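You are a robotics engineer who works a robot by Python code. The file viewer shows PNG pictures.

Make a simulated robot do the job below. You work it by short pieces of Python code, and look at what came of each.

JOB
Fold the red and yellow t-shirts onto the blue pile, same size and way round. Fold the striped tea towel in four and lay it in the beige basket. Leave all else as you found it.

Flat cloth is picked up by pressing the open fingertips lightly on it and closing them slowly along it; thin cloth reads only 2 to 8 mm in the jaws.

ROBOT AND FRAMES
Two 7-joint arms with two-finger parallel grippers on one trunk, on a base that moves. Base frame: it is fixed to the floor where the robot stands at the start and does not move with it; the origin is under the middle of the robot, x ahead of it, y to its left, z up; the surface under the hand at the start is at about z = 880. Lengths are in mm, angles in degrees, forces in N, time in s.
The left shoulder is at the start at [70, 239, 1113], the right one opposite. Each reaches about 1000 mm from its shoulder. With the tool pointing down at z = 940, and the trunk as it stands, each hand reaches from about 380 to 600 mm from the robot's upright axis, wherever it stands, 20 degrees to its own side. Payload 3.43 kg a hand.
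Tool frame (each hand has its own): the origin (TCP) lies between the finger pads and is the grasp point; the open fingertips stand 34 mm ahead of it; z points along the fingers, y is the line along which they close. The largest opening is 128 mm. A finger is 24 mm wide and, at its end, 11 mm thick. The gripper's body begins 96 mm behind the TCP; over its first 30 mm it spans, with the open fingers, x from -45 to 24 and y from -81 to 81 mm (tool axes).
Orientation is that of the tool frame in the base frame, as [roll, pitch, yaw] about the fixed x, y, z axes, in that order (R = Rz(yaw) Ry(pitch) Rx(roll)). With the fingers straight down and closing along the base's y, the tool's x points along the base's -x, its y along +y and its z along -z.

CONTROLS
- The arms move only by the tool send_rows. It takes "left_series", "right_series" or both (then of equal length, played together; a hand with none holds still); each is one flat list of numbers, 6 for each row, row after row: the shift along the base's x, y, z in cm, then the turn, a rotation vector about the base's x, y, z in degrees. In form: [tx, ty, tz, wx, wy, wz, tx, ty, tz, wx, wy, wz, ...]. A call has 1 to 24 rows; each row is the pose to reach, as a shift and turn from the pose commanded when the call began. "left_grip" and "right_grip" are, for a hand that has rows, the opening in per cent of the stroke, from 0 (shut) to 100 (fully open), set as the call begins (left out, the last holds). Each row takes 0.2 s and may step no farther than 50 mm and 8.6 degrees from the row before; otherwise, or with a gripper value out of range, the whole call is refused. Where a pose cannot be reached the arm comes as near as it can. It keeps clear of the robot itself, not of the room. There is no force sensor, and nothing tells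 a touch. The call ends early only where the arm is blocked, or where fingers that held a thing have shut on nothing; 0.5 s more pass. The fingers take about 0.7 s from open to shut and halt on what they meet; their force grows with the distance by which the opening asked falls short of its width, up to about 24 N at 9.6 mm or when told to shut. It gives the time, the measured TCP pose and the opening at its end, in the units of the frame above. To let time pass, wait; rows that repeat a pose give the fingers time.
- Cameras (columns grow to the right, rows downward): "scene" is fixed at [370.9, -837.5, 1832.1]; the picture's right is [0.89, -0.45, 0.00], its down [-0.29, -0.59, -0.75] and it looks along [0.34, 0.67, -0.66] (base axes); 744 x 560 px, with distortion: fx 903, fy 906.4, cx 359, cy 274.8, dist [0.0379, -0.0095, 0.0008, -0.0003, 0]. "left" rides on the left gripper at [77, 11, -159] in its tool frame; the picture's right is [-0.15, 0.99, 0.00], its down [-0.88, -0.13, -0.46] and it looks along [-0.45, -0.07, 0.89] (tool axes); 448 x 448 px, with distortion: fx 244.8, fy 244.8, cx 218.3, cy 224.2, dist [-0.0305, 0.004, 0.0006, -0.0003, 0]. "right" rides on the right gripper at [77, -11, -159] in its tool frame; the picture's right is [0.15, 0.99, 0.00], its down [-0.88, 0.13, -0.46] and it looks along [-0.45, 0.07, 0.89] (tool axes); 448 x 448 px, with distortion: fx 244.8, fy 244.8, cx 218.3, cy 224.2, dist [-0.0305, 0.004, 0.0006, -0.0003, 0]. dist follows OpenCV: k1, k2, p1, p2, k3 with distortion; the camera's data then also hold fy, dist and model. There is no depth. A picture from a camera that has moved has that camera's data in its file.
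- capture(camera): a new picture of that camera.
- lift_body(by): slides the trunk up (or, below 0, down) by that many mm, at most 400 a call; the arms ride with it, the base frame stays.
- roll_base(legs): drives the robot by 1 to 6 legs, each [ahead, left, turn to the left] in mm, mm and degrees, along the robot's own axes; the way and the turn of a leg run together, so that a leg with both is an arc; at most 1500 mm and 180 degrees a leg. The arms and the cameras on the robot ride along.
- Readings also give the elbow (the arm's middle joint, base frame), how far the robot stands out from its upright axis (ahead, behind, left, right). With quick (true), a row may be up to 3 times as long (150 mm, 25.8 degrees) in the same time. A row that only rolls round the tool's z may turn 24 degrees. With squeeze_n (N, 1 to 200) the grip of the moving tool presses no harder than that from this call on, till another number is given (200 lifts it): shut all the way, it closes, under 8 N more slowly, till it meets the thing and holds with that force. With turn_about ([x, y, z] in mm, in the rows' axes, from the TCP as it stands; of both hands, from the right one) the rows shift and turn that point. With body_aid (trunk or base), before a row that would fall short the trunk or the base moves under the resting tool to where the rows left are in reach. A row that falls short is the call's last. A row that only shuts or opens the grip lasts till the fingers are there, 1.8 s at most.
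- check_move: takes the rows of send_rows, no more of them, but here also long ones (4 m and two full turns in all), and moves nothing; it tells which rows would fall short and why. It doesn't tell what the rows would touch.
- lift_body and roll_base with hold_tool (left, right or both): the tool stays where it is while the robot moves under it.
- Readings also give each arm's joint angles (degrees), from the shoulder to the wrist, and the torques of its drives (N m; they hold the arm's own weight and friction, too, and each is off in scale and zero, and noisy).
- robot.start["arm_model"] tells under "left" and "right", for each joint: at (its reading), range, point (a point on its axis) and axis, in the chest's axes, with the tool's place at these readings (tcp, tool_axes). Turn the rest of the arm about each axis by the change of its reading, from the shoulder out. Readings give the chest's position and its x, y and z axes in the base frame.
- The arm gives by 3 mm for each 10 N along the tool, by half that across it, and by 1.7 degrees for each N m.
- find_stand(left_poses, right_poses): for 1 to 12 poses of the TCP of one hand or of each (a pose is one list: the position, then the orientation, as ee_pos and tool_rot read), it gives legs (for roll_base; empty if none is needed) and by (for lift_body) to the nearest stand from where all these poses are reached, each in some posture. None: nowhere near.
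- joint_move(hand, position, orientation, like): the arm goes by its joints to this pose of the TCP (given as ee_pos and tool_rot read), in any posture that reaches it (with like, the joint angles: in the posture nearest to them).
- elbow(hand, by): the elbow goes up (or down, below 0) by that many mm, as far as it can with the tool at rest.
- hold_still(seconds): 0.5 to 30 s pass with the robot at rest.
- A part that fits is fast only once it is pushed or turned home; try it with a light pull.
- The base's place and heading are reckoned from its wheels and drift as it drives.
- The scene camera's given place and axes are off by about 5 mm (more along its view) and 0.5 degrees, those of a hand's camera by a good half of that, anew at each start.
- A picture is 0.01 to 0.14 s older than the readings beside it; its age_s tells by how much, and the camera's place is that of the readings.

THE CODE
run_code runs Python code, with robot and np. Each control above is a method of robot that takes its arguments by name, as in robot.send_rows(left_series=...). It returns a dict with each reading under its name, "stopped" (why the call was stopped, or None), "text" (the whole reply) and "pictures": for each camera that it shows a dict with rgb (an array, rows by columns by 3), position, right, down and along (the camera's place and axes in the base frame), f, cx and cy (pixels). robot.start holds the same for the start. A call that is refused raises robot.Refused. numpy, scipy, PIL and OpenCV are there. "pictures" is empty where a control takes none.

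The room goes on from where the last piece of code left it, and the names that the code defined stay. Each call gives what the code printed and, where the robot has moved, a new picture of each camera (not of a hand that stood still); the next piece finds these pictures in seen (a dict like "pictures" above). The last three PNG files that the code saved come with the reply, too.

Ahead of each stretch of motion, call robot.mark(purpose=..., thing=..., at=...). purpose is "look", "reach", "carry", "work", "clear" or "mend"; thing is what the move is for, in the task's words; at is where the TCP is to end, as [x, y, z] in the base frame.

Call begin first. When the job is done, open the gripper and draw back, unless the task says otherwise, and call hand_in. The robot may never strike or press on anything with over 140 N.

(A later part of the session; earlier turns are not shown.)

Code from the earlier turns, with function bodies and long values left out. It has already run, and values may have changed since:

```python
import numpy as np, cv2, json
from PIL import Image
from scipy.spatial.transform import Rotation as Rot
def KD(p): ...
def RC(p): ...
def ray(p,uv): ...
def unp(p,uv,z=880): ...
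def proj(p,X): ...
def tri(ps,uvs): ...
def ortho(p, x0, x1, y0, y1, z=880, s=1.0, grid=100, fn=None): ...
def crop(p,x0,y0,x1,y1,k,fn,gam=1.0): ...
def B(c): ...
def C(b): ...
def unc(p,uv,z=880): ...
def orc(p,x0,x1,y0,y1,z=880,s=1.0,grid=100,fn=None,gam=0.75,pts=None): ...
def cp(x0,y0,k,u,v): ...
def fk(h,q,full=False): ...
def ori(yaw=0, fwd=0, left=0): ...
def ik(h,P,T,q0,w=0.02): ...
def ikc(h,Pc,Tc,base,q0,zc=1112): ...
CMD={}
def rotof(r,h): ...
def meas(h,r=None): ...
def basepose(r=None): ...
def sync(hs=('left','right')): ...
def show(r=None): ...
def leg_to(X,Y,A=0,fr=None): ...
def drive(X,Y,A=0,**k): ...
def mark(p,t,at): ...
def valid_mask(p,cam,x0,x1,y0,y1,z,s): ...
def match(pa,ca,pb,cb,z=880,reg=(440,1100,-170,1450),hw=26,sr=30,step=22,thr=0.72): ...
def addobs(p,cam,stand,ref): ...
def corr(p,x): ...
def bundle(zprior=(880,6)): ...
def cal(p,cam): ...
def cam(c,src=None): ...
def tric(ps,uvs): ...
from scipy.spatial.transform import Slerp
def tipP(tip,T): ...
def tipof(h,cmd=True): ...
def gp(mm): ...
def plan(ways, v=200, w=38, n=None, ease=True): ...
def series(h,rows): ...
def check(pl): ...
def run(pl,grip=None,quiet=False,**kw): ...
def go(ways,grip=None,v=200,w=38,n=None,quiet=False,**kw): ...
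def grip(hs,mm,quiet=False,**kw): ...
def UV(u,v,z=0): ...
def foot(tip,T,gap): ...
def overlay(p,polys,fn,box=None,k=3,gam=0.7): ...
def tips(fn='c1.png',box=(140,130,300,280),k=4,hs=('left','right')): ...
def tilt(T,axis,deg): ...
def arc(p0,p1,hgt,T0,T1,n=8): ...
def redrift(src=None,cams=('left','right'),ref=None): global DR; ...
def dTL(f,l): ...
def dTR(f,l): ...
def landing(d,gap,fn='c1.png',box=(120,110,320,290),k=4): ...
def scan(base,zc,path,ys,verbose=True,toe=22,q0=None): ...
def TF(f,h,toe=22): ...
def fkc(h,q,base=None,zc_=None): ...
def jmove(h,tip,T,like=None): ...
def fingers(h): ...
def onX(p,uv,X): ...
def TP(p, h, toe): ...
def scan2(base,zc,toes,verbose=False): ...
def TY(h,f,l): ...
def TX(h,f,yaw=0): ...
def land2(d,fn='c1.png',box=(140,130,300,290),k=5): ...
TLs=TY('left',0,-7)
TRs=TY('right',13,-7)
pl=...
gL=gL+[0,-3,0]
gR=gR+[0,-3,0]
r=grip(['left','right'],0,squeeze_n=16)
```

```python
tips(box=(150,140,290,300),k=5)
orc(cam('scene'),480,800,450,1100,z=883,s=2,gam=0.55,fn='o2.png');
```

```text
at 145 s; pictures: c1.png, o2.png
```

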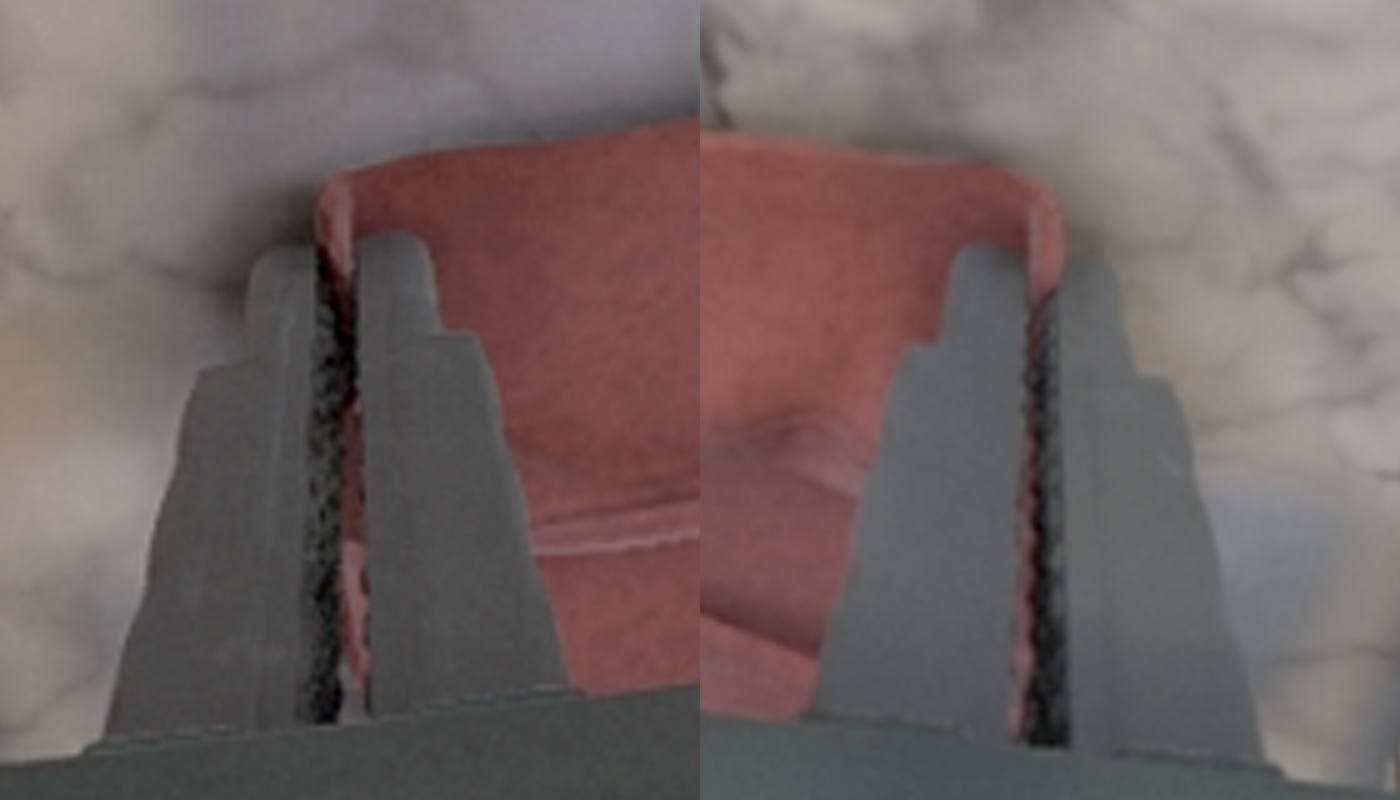

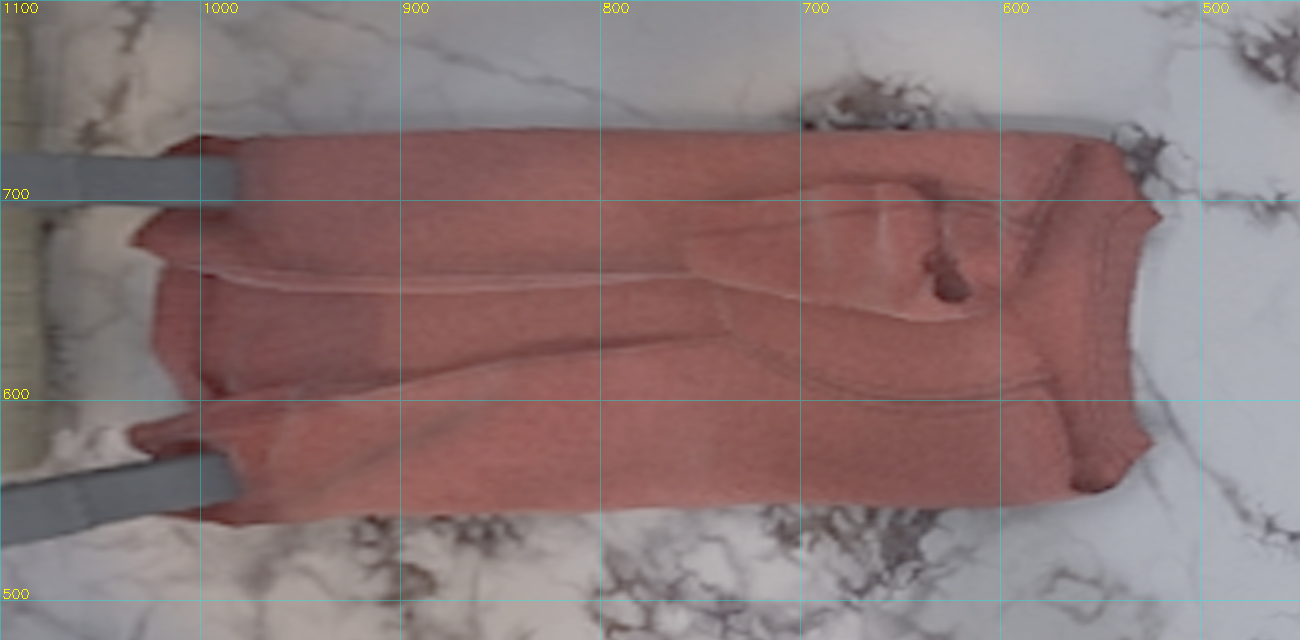

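```python
mark('work','red t-shirt',tipP([712,566,905],TY('left',2,35)))
pl=plan({'left':[([712,972,945],TY('left',0,-4)),([712,905,1025],TY('left',0,3)),([712,828,1058],TY('left',0,10))],
         'right':[([567,969,945],TY('right',12,-4)),([567,902,1025],TY('right',10,3)),([567,825,1058],TY('right',9,10))]},v=160)
r=run(pl,squeeze_n=200)
b=basepose(); r=drive(b[0],b[1]-125,b[2])
TLe=TY('left',2,36);TRe=TY('right',6,40)
pl=plan({'left':[([712,630,1005],TY('left',1,22)),([713,583,945],TY('left',2,32)),([713,568,908],TLe)],
         'right':[([567,628,1005],TY('right',8,24)),([568,581,945],TY('right',6,35)),([568,566,908],TRe)]},v=150)
r=check(pl)
if 'every row' in r['text']: r=run(pl)
```

```text
t 147.3 stopped None base [132.7 743.2   0.3] chest z 1112.7
  left [ 712.4  823.7 1091.5] zdir [-0.    0.17 -0.99] ydir [ 0.   -0.99 -0.17] gap 4.1 q [124, 17, -107, 92, 119, -94, -112] err [0.4 1.6 0. ]
  right [ 561.7  820.2 1091.1] zdir [ 0.15  0.17 -0.97] ydir [-0.    0.99  0.17] gap 3.0 q [118, 12, -84, 116, 108, -82, 107] err [-0.   1.1  0. ]
t 149.1 stopped None base [132.8 619.8   0.1] chest z 1112.7
  left [ 710.4  692.  1091.4] zdir [-0.    0.17 -0.98] ydir [-0.   -0.98 -0.17] gap 4.1 q [124, 17, -107, 92, 119, -94, -112] err [0. 0. 0.]
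  right [ 560.   688.9 1091.5] zdir [ 0.15  0.17 -0.97] ydir [0.   0.98 0.18] gap 3.0 q [118, 13, -84, 116, 108, -82, 107] err [0. 0. 0.]
every row is in reach
t 151.2 stopped None base [132.7 620.    0.1] chest z 1112.5
  left [711.1 548.9 935.6] zdir [ 0.04  0.59 -0.81] ydir [ 0.   -0.81 -0.59] gap 4.2 q [112, -16, -119, 70, 112, -101, -105] err [-0.7  0.9  0.1]
  right [563.8 545.2 933.6] zdir [ 0.11  0.64 -0.76] ydir [0.   0.77 0.64] gap 3.1 q [87, 52, -86, 141, 84, -53, 93] err [-0.7  0.9 -0.3]
at 151 s; pictures: scene, right, left
```

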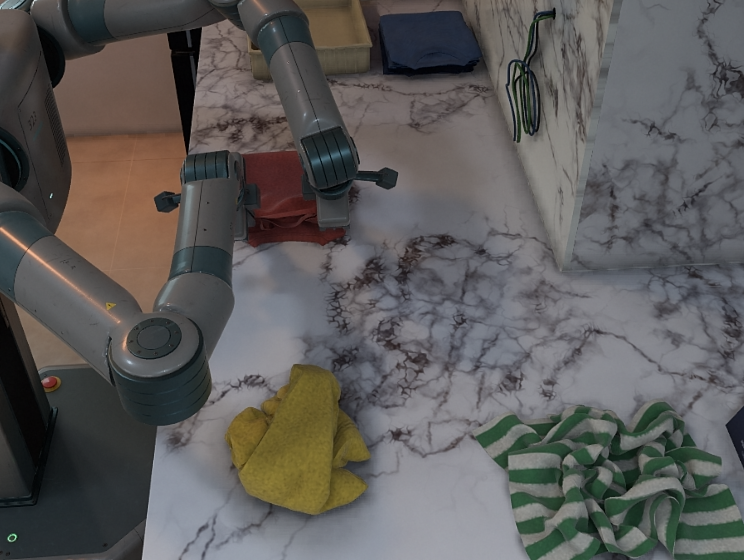

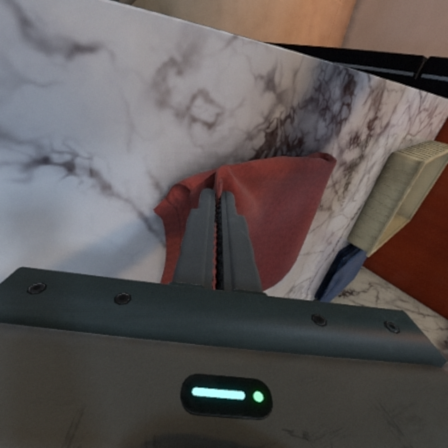

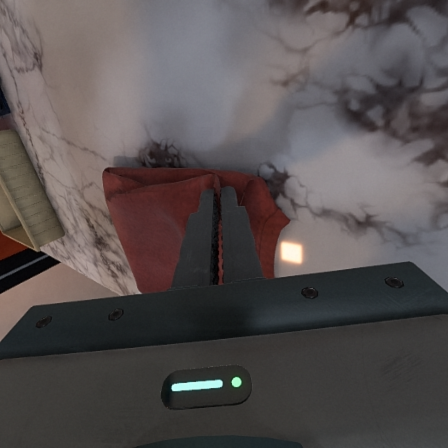

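```python
redrift()
a=orc(cam('left'),480,820,470,850,z=890,s=1.9,gam=0.55);b=orc(cam('right'),480,820,470,850,z=890,s=1.9,gam=0.55)
Image.fromarray(np.hstack([a,b])).save('o1.png')
```

```text
n 241 extra drift [-1.72 -1.18  0.1 ] median [-2.3 -1.8]
DR [ -1.26 -10.22  -1.03]
at 151 s; pictures: o1.png
```

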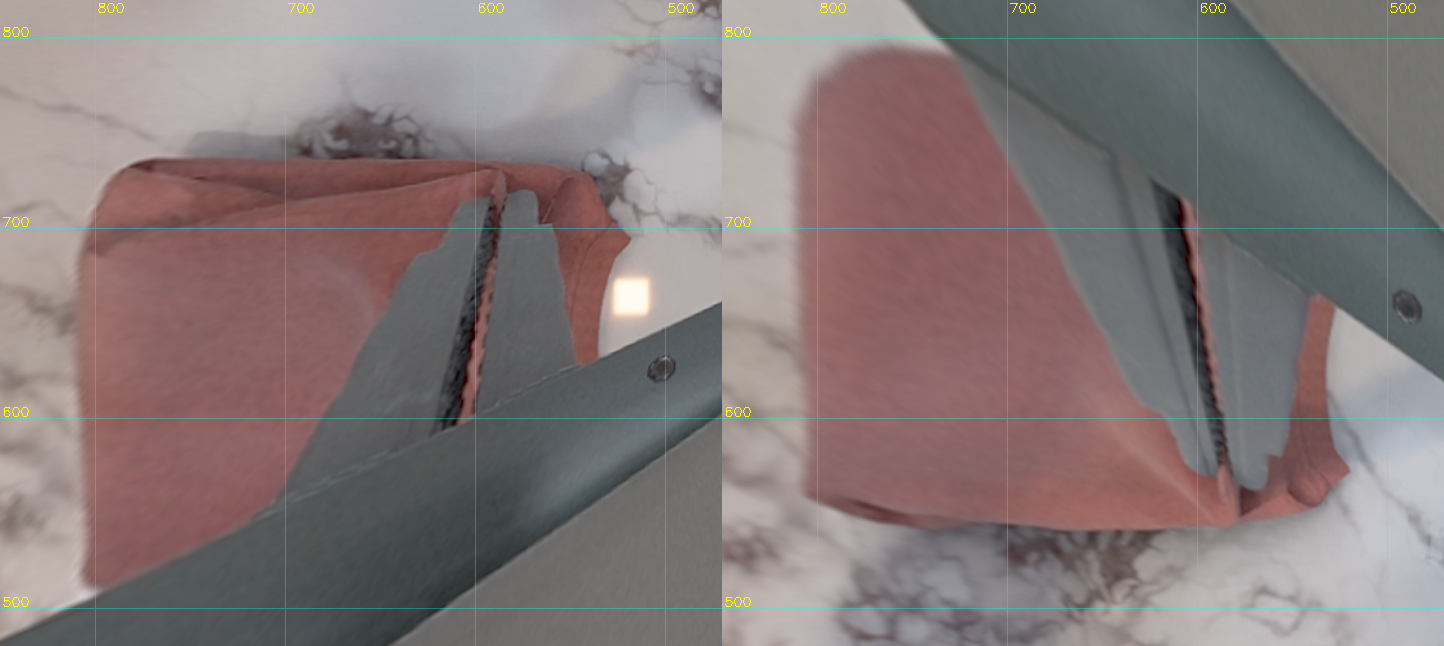

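```python
mark('clear','red t-shirt',(712,540,1010))
pl=plan({'left':[([713,558,907],TY('left',2,24)),([713,535,903],TY('left',2,10)),([713,508,903],TY('left',2,2)),([725,530,985],TY('left',0,0))],
         'right':[([568,556,907],TY('right',5,27)),([568,533,903],TY('right',5,12)),([568,506,903],TY('right',5,2)),([555,520,985],TY('right',4,0))]},v=[50,70,70,150])
r=check(pl)
if 'every row' in r['text']: r=run(pl,grip=20)
```

```text
every row is in reach
t 154.6 stopped None base [132.9 620.    0.1] chest z 1112.7
  left [ 724.7  531.4 1018.8] zdir [ 0.  0. -1.] ydir [ 0. -1. -0.] gap 20.2 q [115, 3, -104, 81, 116, -83, -106] err [-0.3  1.4 -0.2]
  right [ 553.1  522.3 1018.3] zdir [ 0.07 -0.   -1.  ] ydir [ 0.  1. -0.] gap 20.1 q [112, 31, -88, 131, 109, -88, 100] err [ 0.5  2.3 -0.6]
at 155 s; pictures: scene, right, left
```

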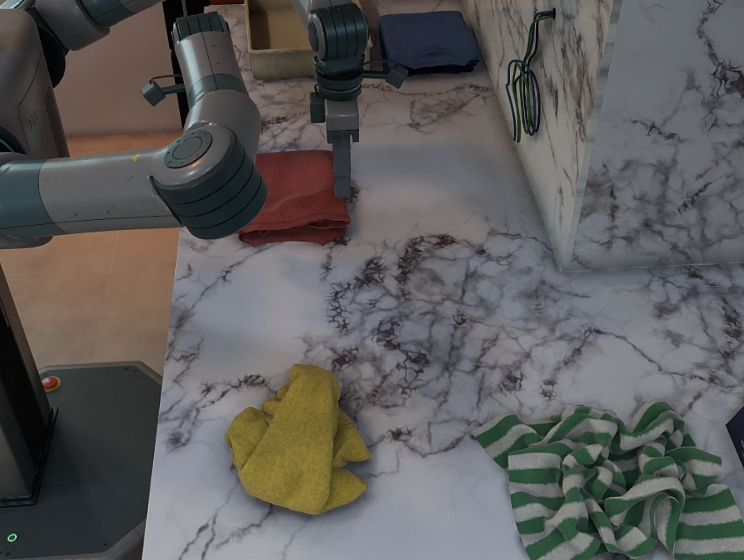

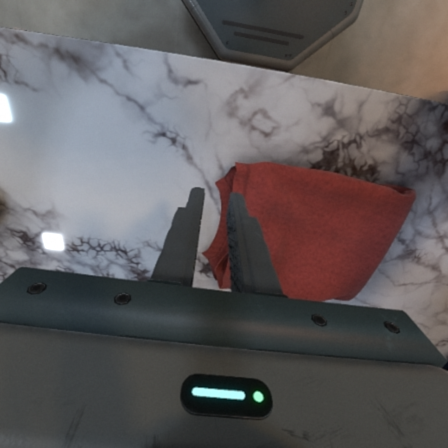

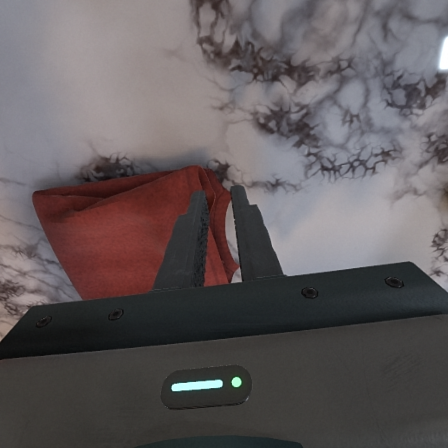

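```python
a=orc(cam('left'),480,820,470,850,z=895,s=1.9,gam=0.55);b=orc(cam('right'),480,820,470,850,z=895,s=1.9,gam=0.55)
Image.fromarray(np.hstack([a,b])).save('o1.png')
crop(seen['scene'],220,130,380,270,7,'c1.png',0.55)
```

```text
at 155 s; pictures: o1.png, c1.png
```

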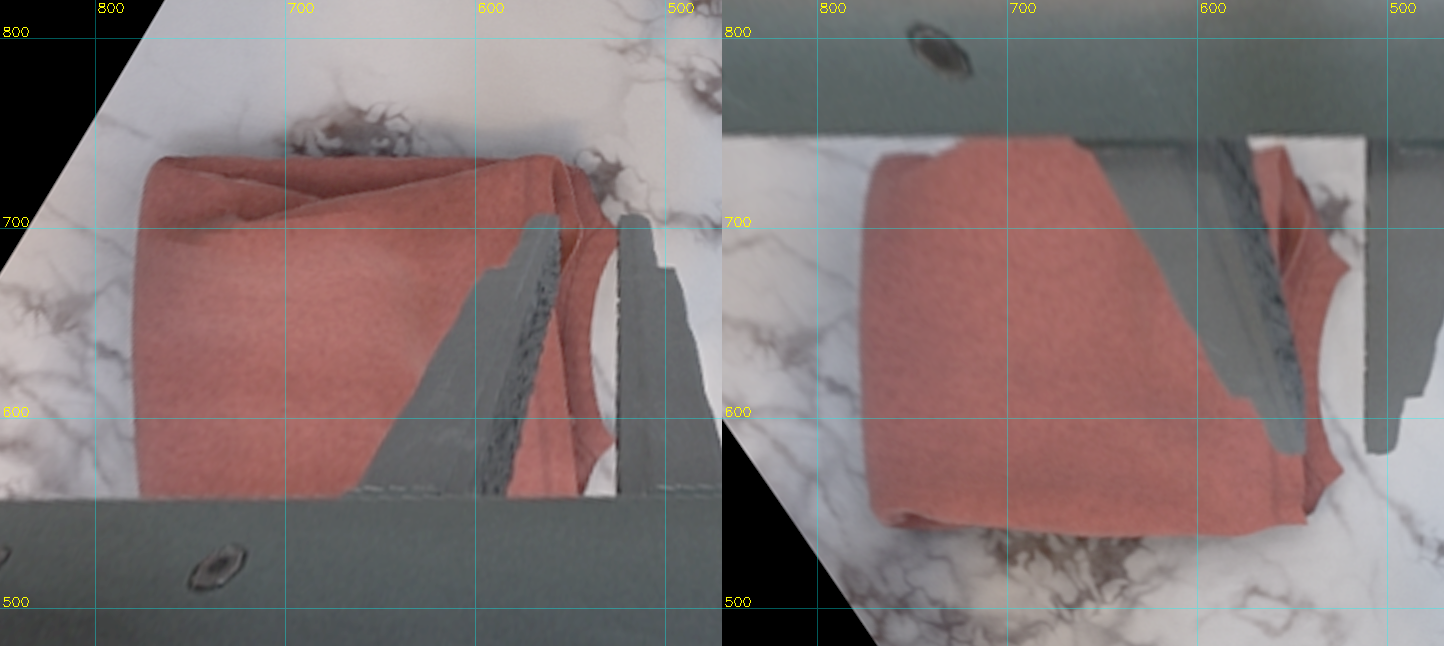

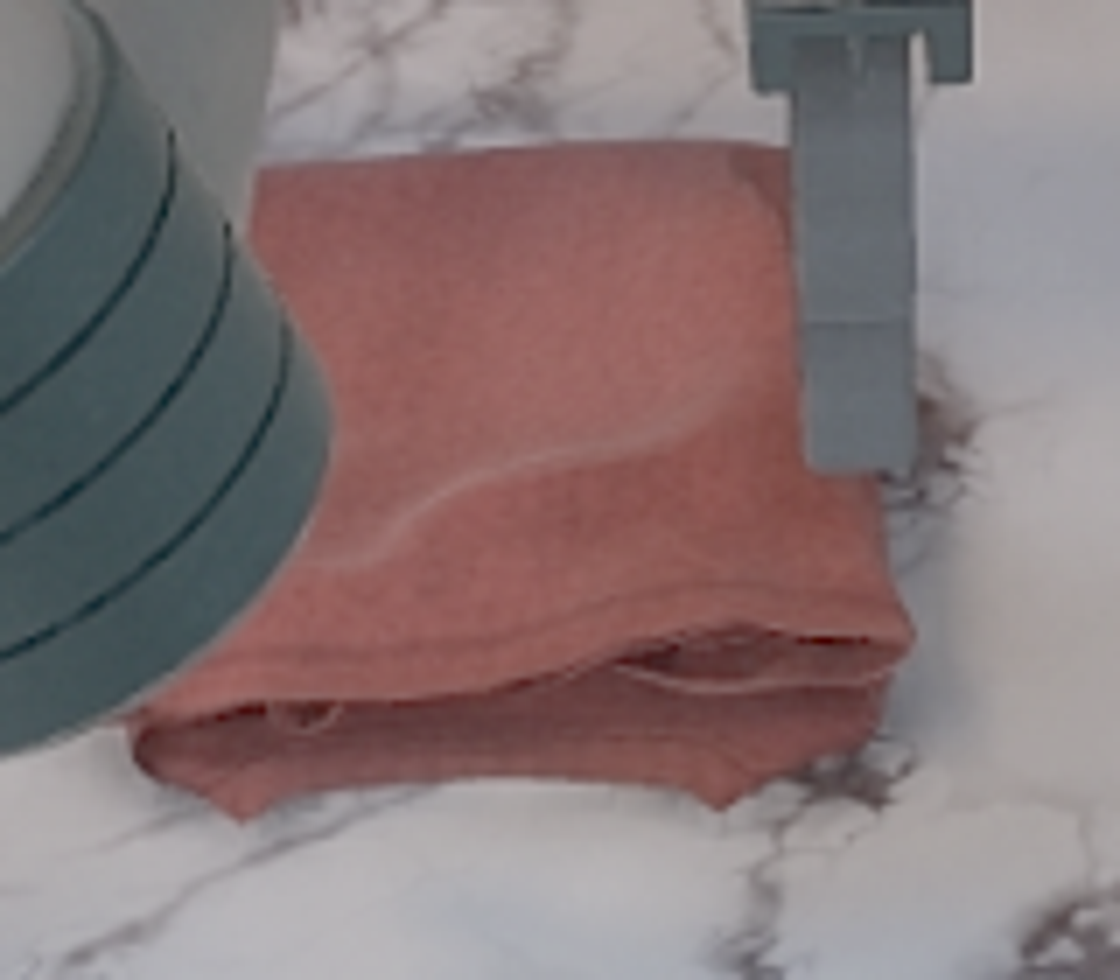

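```python
def rigid(p,T,P,deg,n=6,shift=(0,0,0)):
    out=[]
    for i in range(1,n+1):
        Rm=Rot.from_euler('z',deg*i/n,degrees=True).as_matrix(); P3=np.array([P[0],P[1],0.])
        out.append((P3+Rm@(np.array(p,float)-P3)+np.array(shift)*i/n,Rm@T))
    return out
TA=TX('right',-13);TB=TX('left',12)
A0=np.array([714,575,889.]);B0=np.array([564,738,888.6]);Pp=(628,662)
pre={'left':[([690,700,985],ori(-135,4)),(B0+[-4,0,50],TB),(B0,TB)],'right':[([610,490,985],ori(45,-4)),(A0+[4,0,50],TA),(A0,TA)]}
full={'left':pre['left']+rigid(B0,TB,Pp,-90),'right':pre['right']+rigid(A0,TA,Pp,-90)}
r=check({h:[(tipP(p,T),T) for p,T in full[h]] for h in full})
mark('reach','red t-shirt',tipP(A0,TA))
if 'every row' in r['text']: r=go(pre,grip=56,v=[200,200,80],w=42)
```

```text
every row is in reach
t 158.8 stopped None base [132.9 620.    0.1] chest z 1112.9
  left [556.4 739.1 921.4] zdir [ 0.21  0.   -0.98] ydir [0.98 0.   0.21] gap 56.1 q [128, 25, -125, 142, 87, -58, 20] err [-0.5  1.1 -0.5]
  right [721.5 577.2 921.9] zdir [-0.23  0.   -0.97] ydir [-0.97  0.    0.23] gap 56.1 q [91, 18, -85, 88, 103, -100, -19] err [-0.1  2.2 -0.2]
at 159 s; pictures: scene, right, left
```

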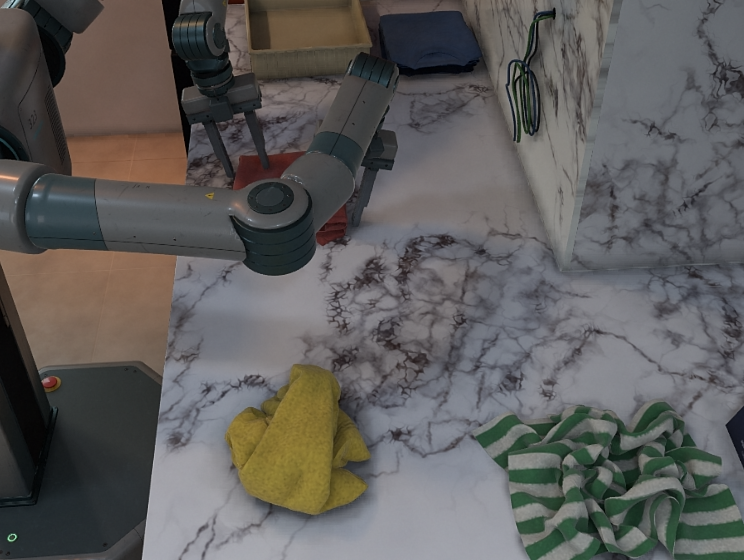

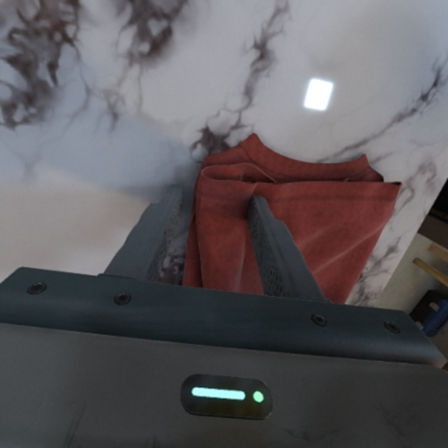

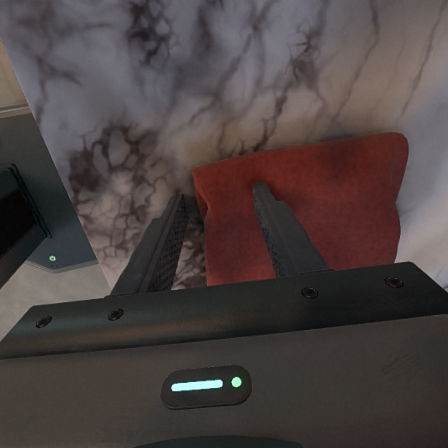

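```python
mark('work','red t-shirt',(540,575,921))
r=go({'left':rigid(B0-[0,0,1],TB,Pp,-92),'right':rigid(A0-[0,0,1],TA,Pp,-92)},grip=46,v=100,w=32)
```

```text
t 162.4 stopped None base [132.9 620.    0.1] chest z 1112.5
  left [706.7 731.5 920.7] zdir [-0.01 -0.21 -0.98] ydir [-0.03 -0.98  0.21] gap 46.2 q [113, 33, -116, 108, 110, -62, -116] err [ 0.3  1.1 -0.2]
  right [537.5 573.2 920.9] zdir [ 0.01  0.22 -0.98] ydir [0.04 0.97 0.22] gap 46.1 q [94, 31, -87, 136, 92, -79, 108] err [-0.3  1.7 -0.2]
at 162 s; pictures: scene, right, left
```

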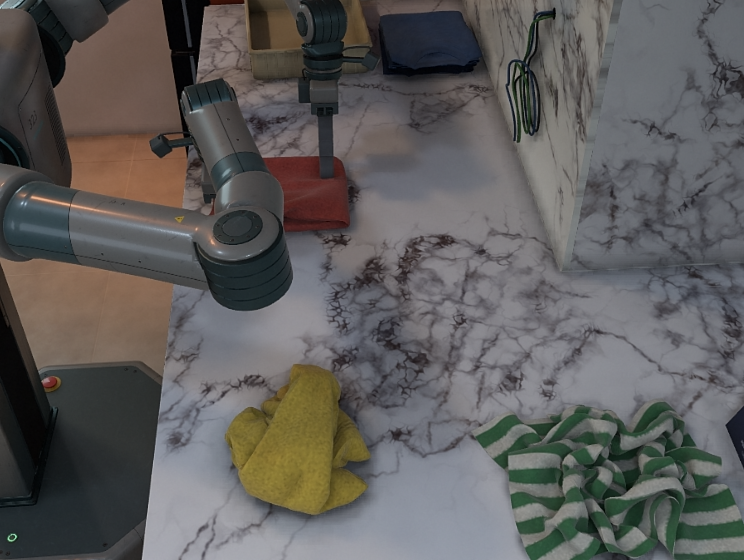

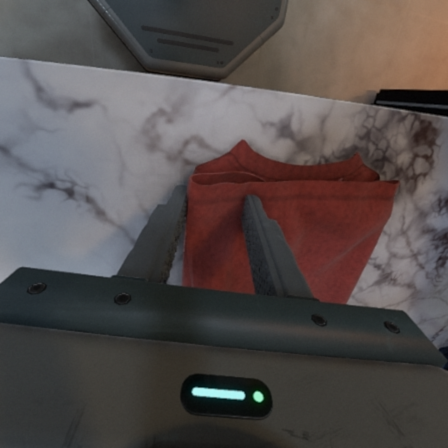

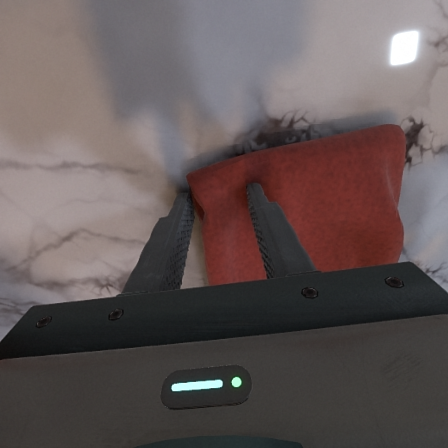

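```python
a=orc(cam('left'),420,800,480,830,z=895,s=2,gam=0.55);b=orc(cam('right'),420,800,480,830,z=886,s=2,gam=0.55)
Image.fromarray(np.hstack([a,b])).save('o1.png')
```

```text
at 162 s; pictures: o1.png
```

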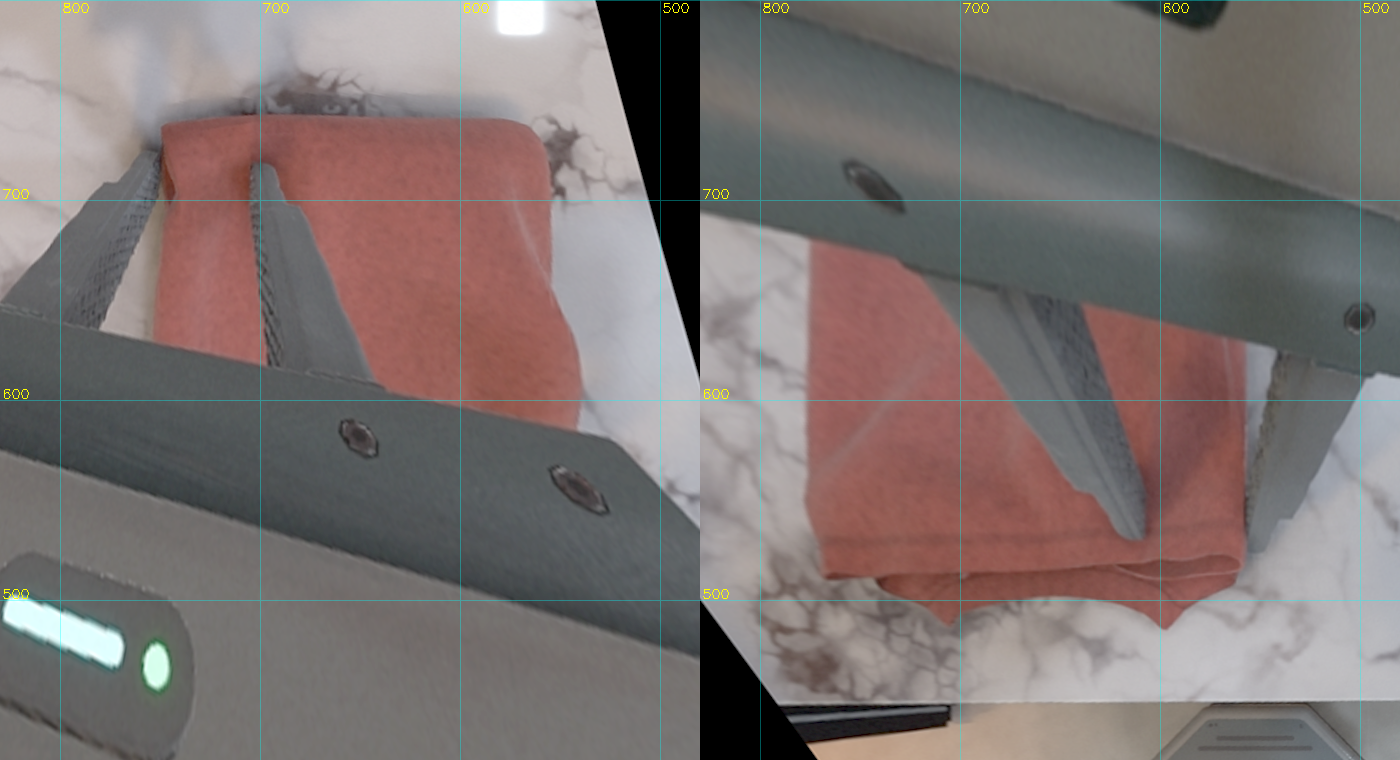

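```python
Tv=TY('left',0,0)
mark('carry','red t-shirt',(672,653,917))
pl=plan({'left':[([712,726,935],TY('left',0,-8)),([760,665,935],Tv),([760,653,884],Tv)],
         'right':[([538,572,935],TY('right',0,9)),([535,545,990],ori(25,3)),([530,520,1020],ori(50,5))]},v=[110,160,110])
r=run(pl,grip={'left':100,'right':56},quiet=True)
r=go({'left':[([669,653,883],Tv)]},v=90)
```

```text
t 167.5 stopped None base [132.9 620.    0.1] chest z 1112.4
  left [668.6 654.3 916.8] zdir [ 0. -0. -1.] ydir [ 0. -1.  0.] gap 99.9 q [117, 17, -118, 109, 109, -65, -99] err [-0.4  1.3 -0.2]
  right [ 526.3  522.1 1053.5] zdir [ 0.09 -0.   -1.  ] ydir [-0.76  0.64 -0.07] gap 56.1 q [108, 29, -75, 133, 113, -98, 57] err [-0.7  2.1 -0.4]
at 168 s; pictures: scene, right, left
```

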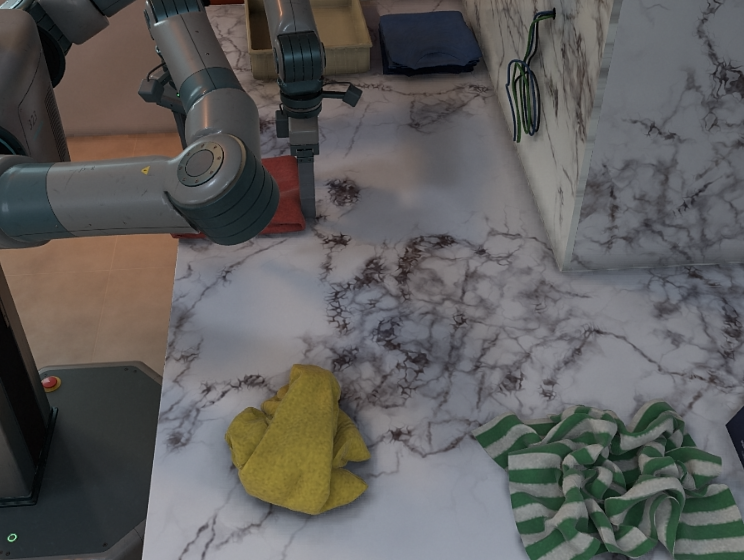

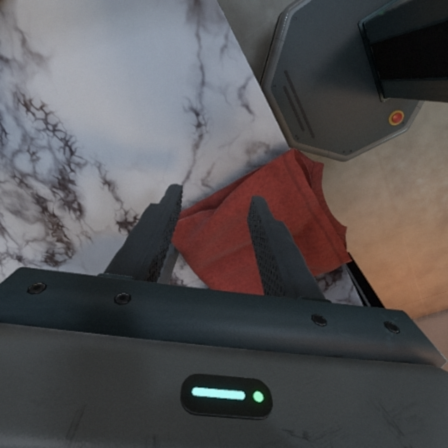

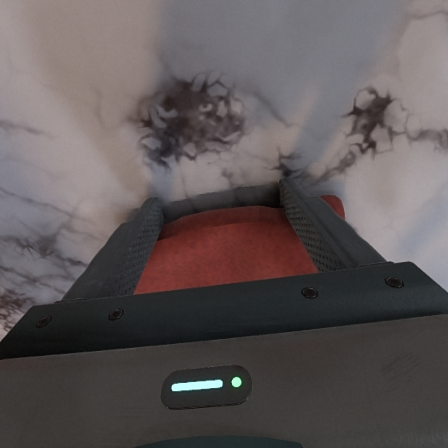

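```python
pr=cal(robot.capture(camera='right')['pictures']['right'],'right')
a=orc(pr,350,700,480,830,z=884,s=2,gam=0.55,fn='o1.png')
crop(seen['scene'],140,130,330,270,7,'c1.png',0.55)
```

```text
at 168 s; pictures: o1.png, c1.png
```

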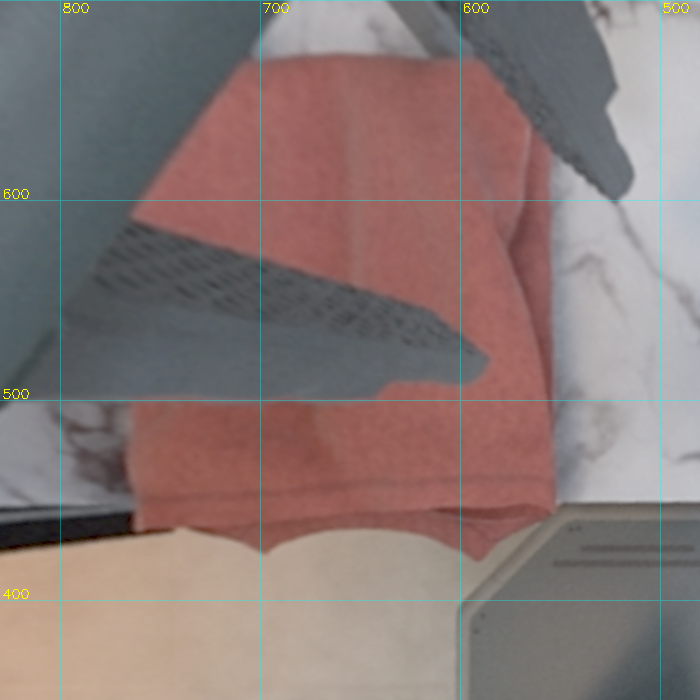

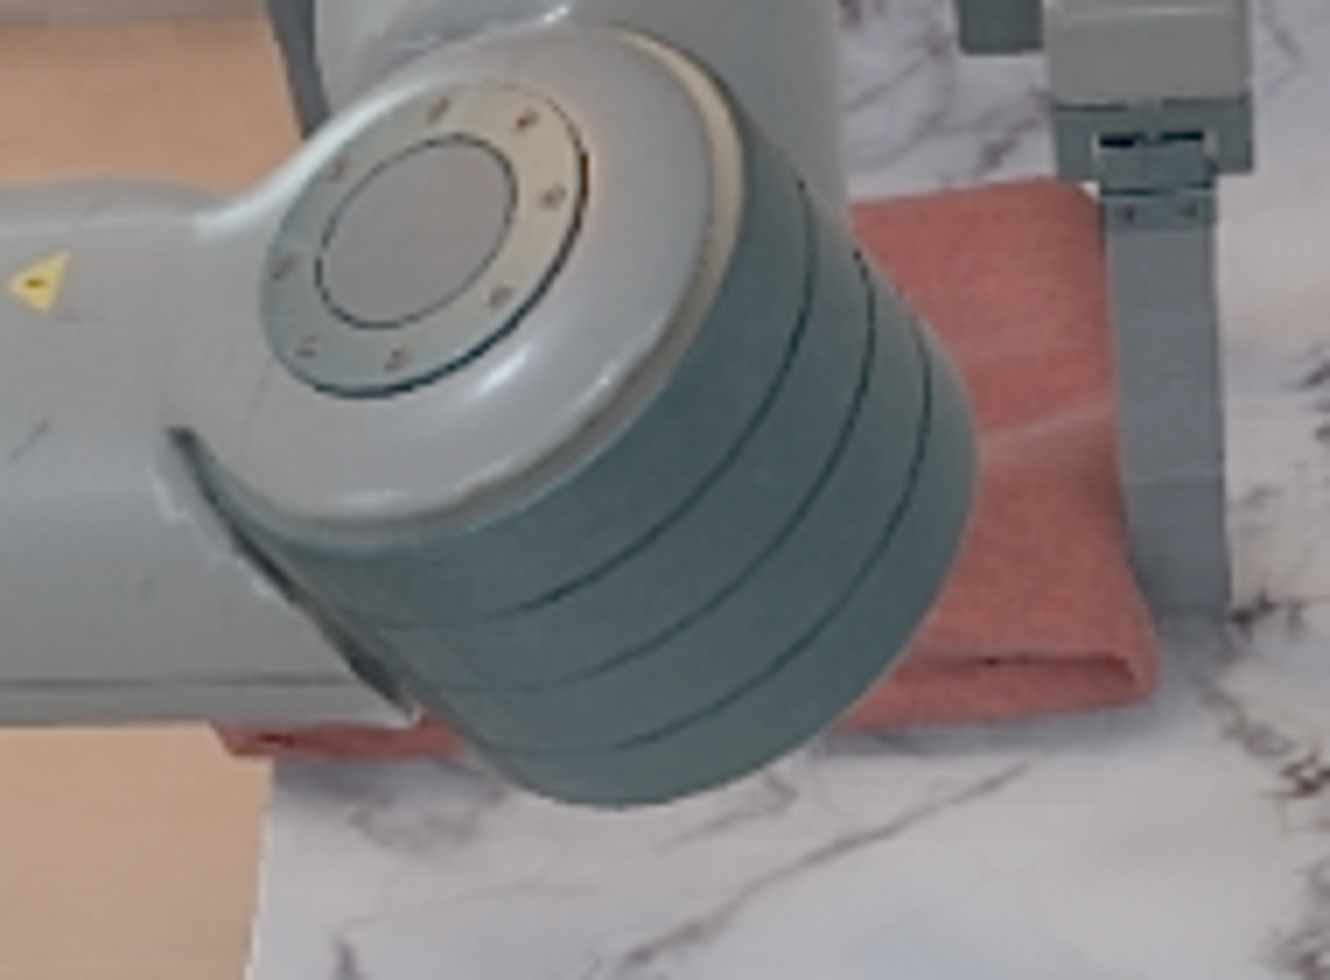

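```python
r=go({'left':[([647,651,883],Tv)]},v=60,quiet=True)
mark('clear','red t-shirt',(560,740,1050))
r=go({'left':[([668,653,900],Tv),([660,680,965],ori(-165,0)),([560,740,1020],ori(-115,5))]},v=[90,160,200],w=42)
```

```text
t 171.4 stopped None base [132.9 620.    0.1] chest z 1112.9
  left [ 556.7  741.  1053.9] zdir [ 0.09  0.   -1.  ] ydir [ 0.9  -0.42  0.08] gap 99.9 q [146, 28, -123, 130, 124, -62, -35] err [-0.3  1.   0. ]
  right [ 526.6  522.5 1053.4] zdir [ 0.09 -0.   -1.  ] ydir [-0.76  0.64 -0.07] gap 56.1 q [108, 29, -75, 133, 113, -98, 57] err [-0.4  2.5 -0.5]
at 171 s; pictures: scene, left
```

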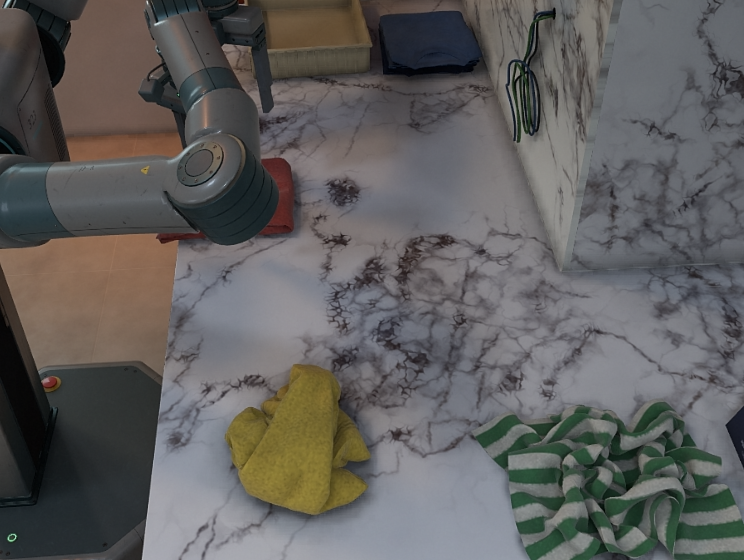

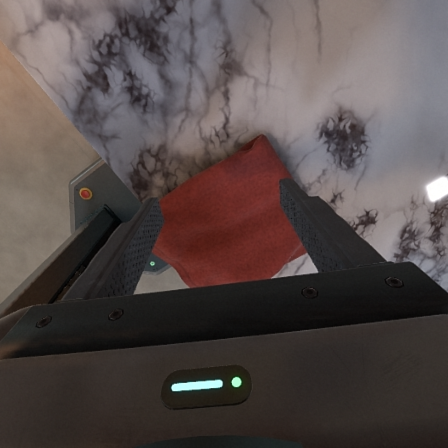

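```python
pr=cal(robot.capture(camera='right')['pictures']['right'],'right')
a=orc(pr,350,700,480,830,z=884,s=2,gam=0.55);b=orc(cam('left'),350,700,480,830,z=892,s=2,gam=0.55)
Image.fromarray(np.hstack([a,b])).save('o1.png')
```

```text
at 171 s; pictures: o1.png
```

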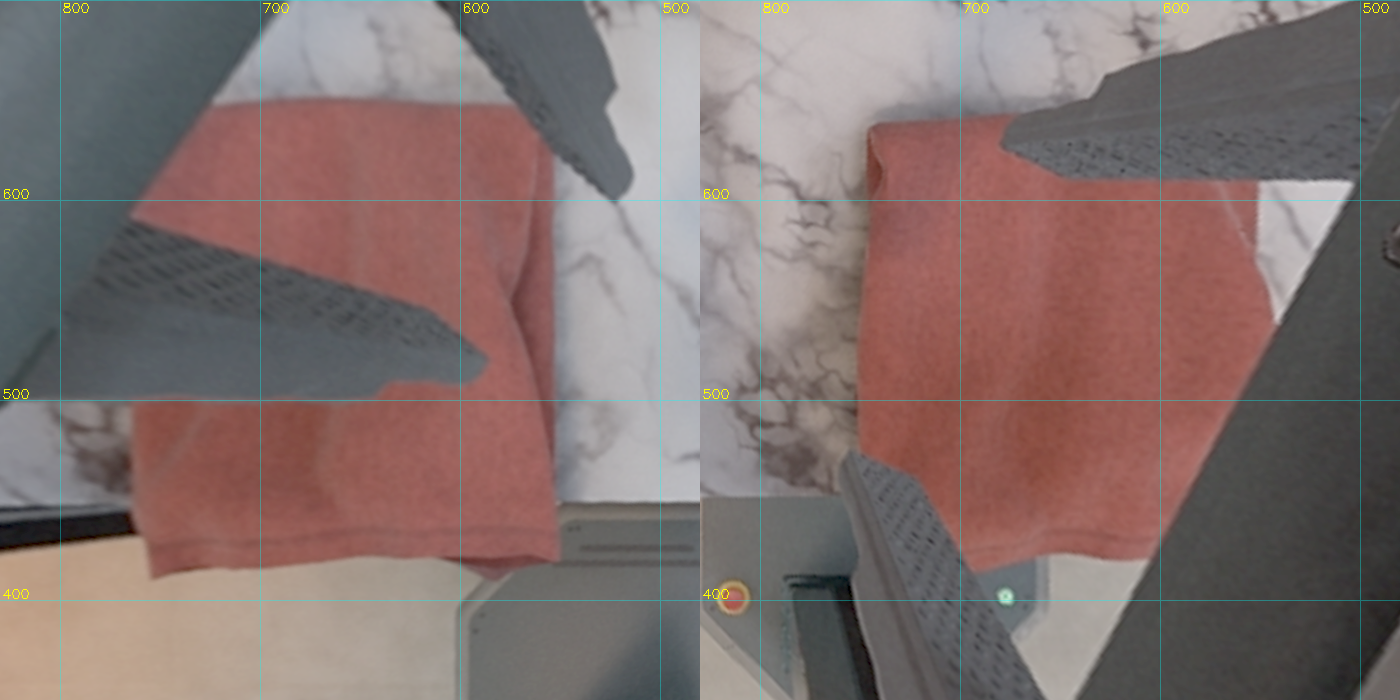

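```python
def TC(f,h,toe): return tilt(tilt(ori(-90 if h=='left' else 90),[1,0,0],toe),[0,1,0],-f)   # toe: fingers toward +Y
toes={'left':27,'right':35}; ys={'left':717,'right':583}
pk=[((395,890),82),((444,888),82),((450,960),60),((440,1130),20)]
q00={'left':[90,20,-130,130,0,-80,30],'right':[85,40,-115,130,-20,-70,20]}
def scan3(base,zc,verbose=False):
    worst=0;mx=0
    for h in ys:
        q=q00[h]
        for (x,z),f in pk:
            T=TC(f,h,toes[h]); q,e,a=ikc(h,tipP([x,ys[h],z],T),T,base,q,zc); worst=max(worst,e+5*a); mx=max(mx,abs(q[5]))
            if verbose: print(h,x,z,f,q.round(0),round(e,1),round(a,1))
    return round(float(worst),1),round(float(mx))
for hd in(0,15,30):
    for d,lat in((660,0),(680,-70),(680,-140)):
        a=np.radians(hd); b=(445-d*np.cos(a)-lat*np.sin(a),650-d*np.sin(a)+lat*np.cos(a),hd); print(np.round(b),scan3(b,1112),scan3(b,1200))
```

```text
[-215.  650.    0.] (0.0, 112) (28.0, 112)
[-235.  580.    0.] (11.9, 112) (39.7, 112)
[-235.  510.    0.] (35.0, 112) (53.1, 112)
[-193.  479.   15.] (8.5, 112) (0.0, 112)
[-194.  406.   15.] (0.0, 112) (0.0, 112)
[-176.  339.   15.] (0.1, 112) (0.0, 111)
[-127.  320.   30.] (0.0, 112) (0.0, 108)
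[-109.  249.   30.] (0.0, 112) (0.0, 107)
[-74. 189.  30.] (0.0, 112) (0.0, 108)
at 171 s; pictures: none, as the robot has not moved
```

```python
for b,z in(((-150,300,25),1112),((-190,290,25),1112),((-230,420,10),1112),((-260,500,10),1112)):
    print(b,z,scan3(b,z,True))
```

```text
left 395 890 82 [  92.   27. -130.  129.   -8. -104.   31.] 0.0 0.0
left 444 888 82 [  93.   25. -128.  121.   -6.  -97.   31.] 0.0 0.0
left 450 960 60 [ 108.   27. -119.  122.   30.  -84.   11.] 0.0 0.0
left 440 1130 20 [ 118.   19.  -95.   88.   83. -100.  -46.] 0.0 0.0
right 395 890 82 [  74.   16. -110.  128.  -18. -105.   15.] 0.0 0.0
right 444 888 82 [  76.   21. -109.  124.  -17.  -96.   17.] 0.0 0.0
right 450 960 60 [ 84.  25. -91. 128.  18. -89.  18.] 0.0 0.0
right 440 1130 20 [ 94.  24. -59. 105.  76. -91.   7.] 0.0 0.0
(-150, 300, 25) 1112 (0.0, 105)
left 395 890 82 [  94.   26. -130.  123.   -6.  -97.   32.] 0.0 0.0
left 444 888 82 [  93.   23. -128.  114.   -4.  -91.   31.] 0.0 0.0
left 450 960 60 [ 109.   24. -120.  115.   31.  -78.   10.] 0.0 0.0
left 440 1130 20 [117.  16. -97.  78.  82. -97. -52.] 0.0 0.0
right 395 890 82 [  76.   19. -109.  123.  -16.  -98.   17.] 0.0 0.0
right 444 888 82 [  78.   22. -109.  119.  -15.  -89.   19.] 0.0 0.0
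right 450 960 60 [ 87.  27. -94. 122.  19. -81.  18.] 0.0 0.0
right 440 1130 20 [ 97.  25. -63.  98.  78. -85.   1.] 0.0 0.0
(-190, 290, 25) 1112 (0.0, 98)
left 395 890 82 [ 103.   12. -144.  126.   18. -112.   56.] 1.5 0.4
left 444 888 82 [ 104.   11. -144.  118.   18. -105.   54.] 0.0 0.0
left 450 960 60 [ 119.   17. -133.  119.   43.  -84.   29.] 0.0 0.0
left 440 1130 20 [ 125.   19. -107.   84.   91.  -98.  -37.] 0.0 0.0
right 395 890 82 [  79.   23. -112.  125.  -20.  -80.   19.] 0.0 0.0
right 444 888 82 [  80.   24. -112.  118.  -19.  -72.   22.] 0.0 0.0
right 450 960 60 [  96.   27. -104.  120.   19.  -61.   20.] 0.0 0.0
right 440 1130 20 [101.  23. -71.  92.  90. -75. -14.] 0.0 0.0
(-230, 420, 10) 1112 (3.2, 112)
left 395 890 82 [ 101.    3. -137.  118.   25. -112.   53.] 0.0 0.0
left 444 888 82 [ 101.    2. -138.  109.   24. -104.   50.] 0.0 0.0
left 450 960 60 [ 114.    9. -125.  110.   47.  -88.   25.] 0.0 0.0
left 440 1130 20 [ 120.    8. -101.   73.   88. -103.  -37.] 0.0 0.0
right 395 890 82 [  81.   35. -115.  127.  -25.  -71.   22.] 0.0 0.0
right 444 888 82 [  82.   36. -114.  120.  -24.  -63.   25.] 0.0 0.0
right 450 960 60 [ 102.   37. -113.  122.   17.  -50.   23.] 0.0 0.0
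right 440 1130 20 [105.  33. -77.  92.  98. -71. -23.] 0.0 0.0
(-260, 500, 10) 1112 (0.0, 112)
at 171 s; pictures: none, as the robot has not moved
```

```python
mark('reach','red t-shirt',tipP([444,717,888],TC(82,'left',27)))
r=drive(-175,300,25)
def viawrist(h,tip1,T1,n=5,lift=0,out=0):
    # path that interpolates the wrist point and the turn
    p0,T0=CMD[h]; w0=p0-236*T0[:,2]; w1=np.array(tip1,float)-270*T1[:,2]; sl=Slerp([0,1],Rot.from_matrix(np.array([T0,T1]))); o=[]
    a=np.radians(basepose()[2]); fw=np.array([np.cos(a),np.sin(a),0])
    for i in range(1,n+1):
        s=i/n; T=sl(s).as_matrix(); w=w0+(w1-w0)*s+np.sin(np.pi*s)*(out*fw+[0,0,lift]); o.append((w+270*T[:,2],T))
    return o
ways={h:viawrist(h,np.array([444,ys[h],885])-75*TC(82,h,toes[h])[:,2]*[1,1,0],TC(82,h,toes[h])) for h in ys}
for h in ways: print(h,[p.round(0).tolist() for p,T in ways[h]])
pl=plan(ways,v=200,w=42); r=check(pl)
```

```text
t 174.2 stopped None base [-176.5  299.6   25.6] chest z 1112.8
  left [ 153.9  592.1 1052.7] zdir [ 0.08  0.04 -1.  ] ydir [1.   0.   0.08] gap 99.9 q [145, 28, -123, 130, 124, -62, -35] err [0. 0. 0.]
  right [ 219.4  381.2 1053. ] zdir [ 0.08  0.03 -1.  ] ydir [-0.96  0.26 -0.07] gap 56.1 q [108, 29, -75, 133, 113, -98, 56] err [0. 0. 0.]
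left [[226.0, 610.0, 961.0], [287.0, 630.0, 922.0], [335.0, 650.0, 899.0], [366.0, 668.0, 889.0], [378.0, 683.0, 885.0]]
right [[285.0, 406.0, 961.0], [338.0, 436.0, 923.0], [374.0, 471.0, 901.0], [390.0, 506.0, 891.0], [383.0, 540.0, 885.0]]
every row is in reach
at 174 s; pictures: scene, right, left
```

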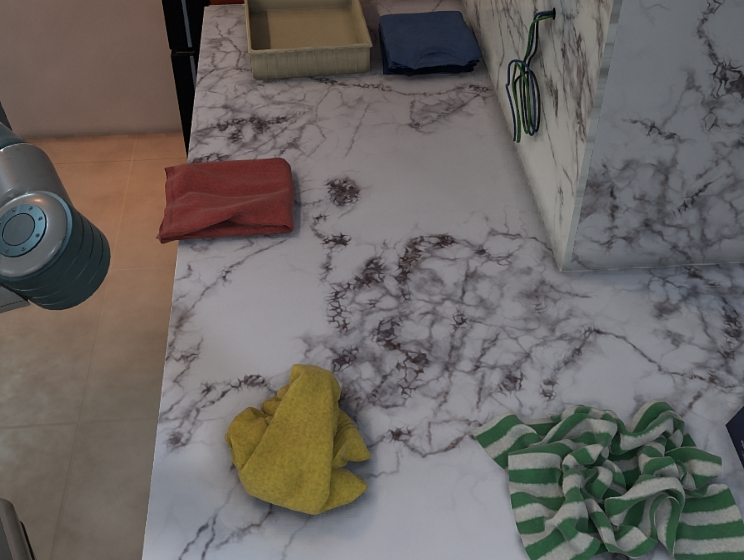

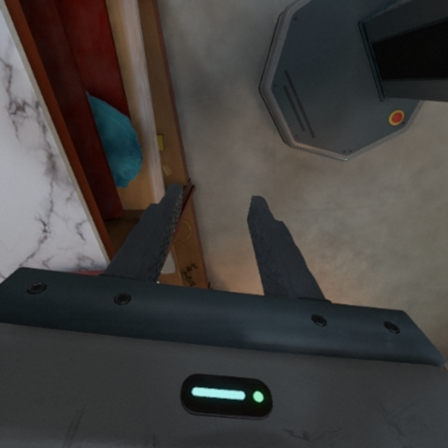

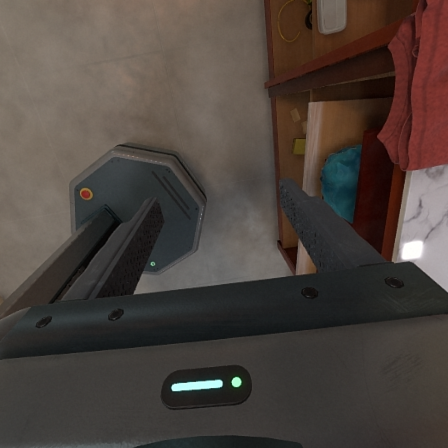

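```python
r=run(pl,grip=110)
```

```text
t 177.8 stopped None base [-176.5  299.5   25.6] chest z 1113.2
  left [346.4 666.3 890. ] zdir [ 0.88  0.46 -0.12] ydir [ 0.14 -0.    0.99] gap 109.9 q [92, 21, -130, 128, -6, -108, 32] err [-1.4 -1.2  0.8]
  right [355.7 518.6 889.4] zdir [ 0.81  0.58 -0.12] ydir [-0.14  0.   -0.99] gap 109.9 q [88, 16, -128, 133, -13, -109, 34] err [ 0.1 -1.9  0.5]
at 178 s; pictures: scene, right, left
```

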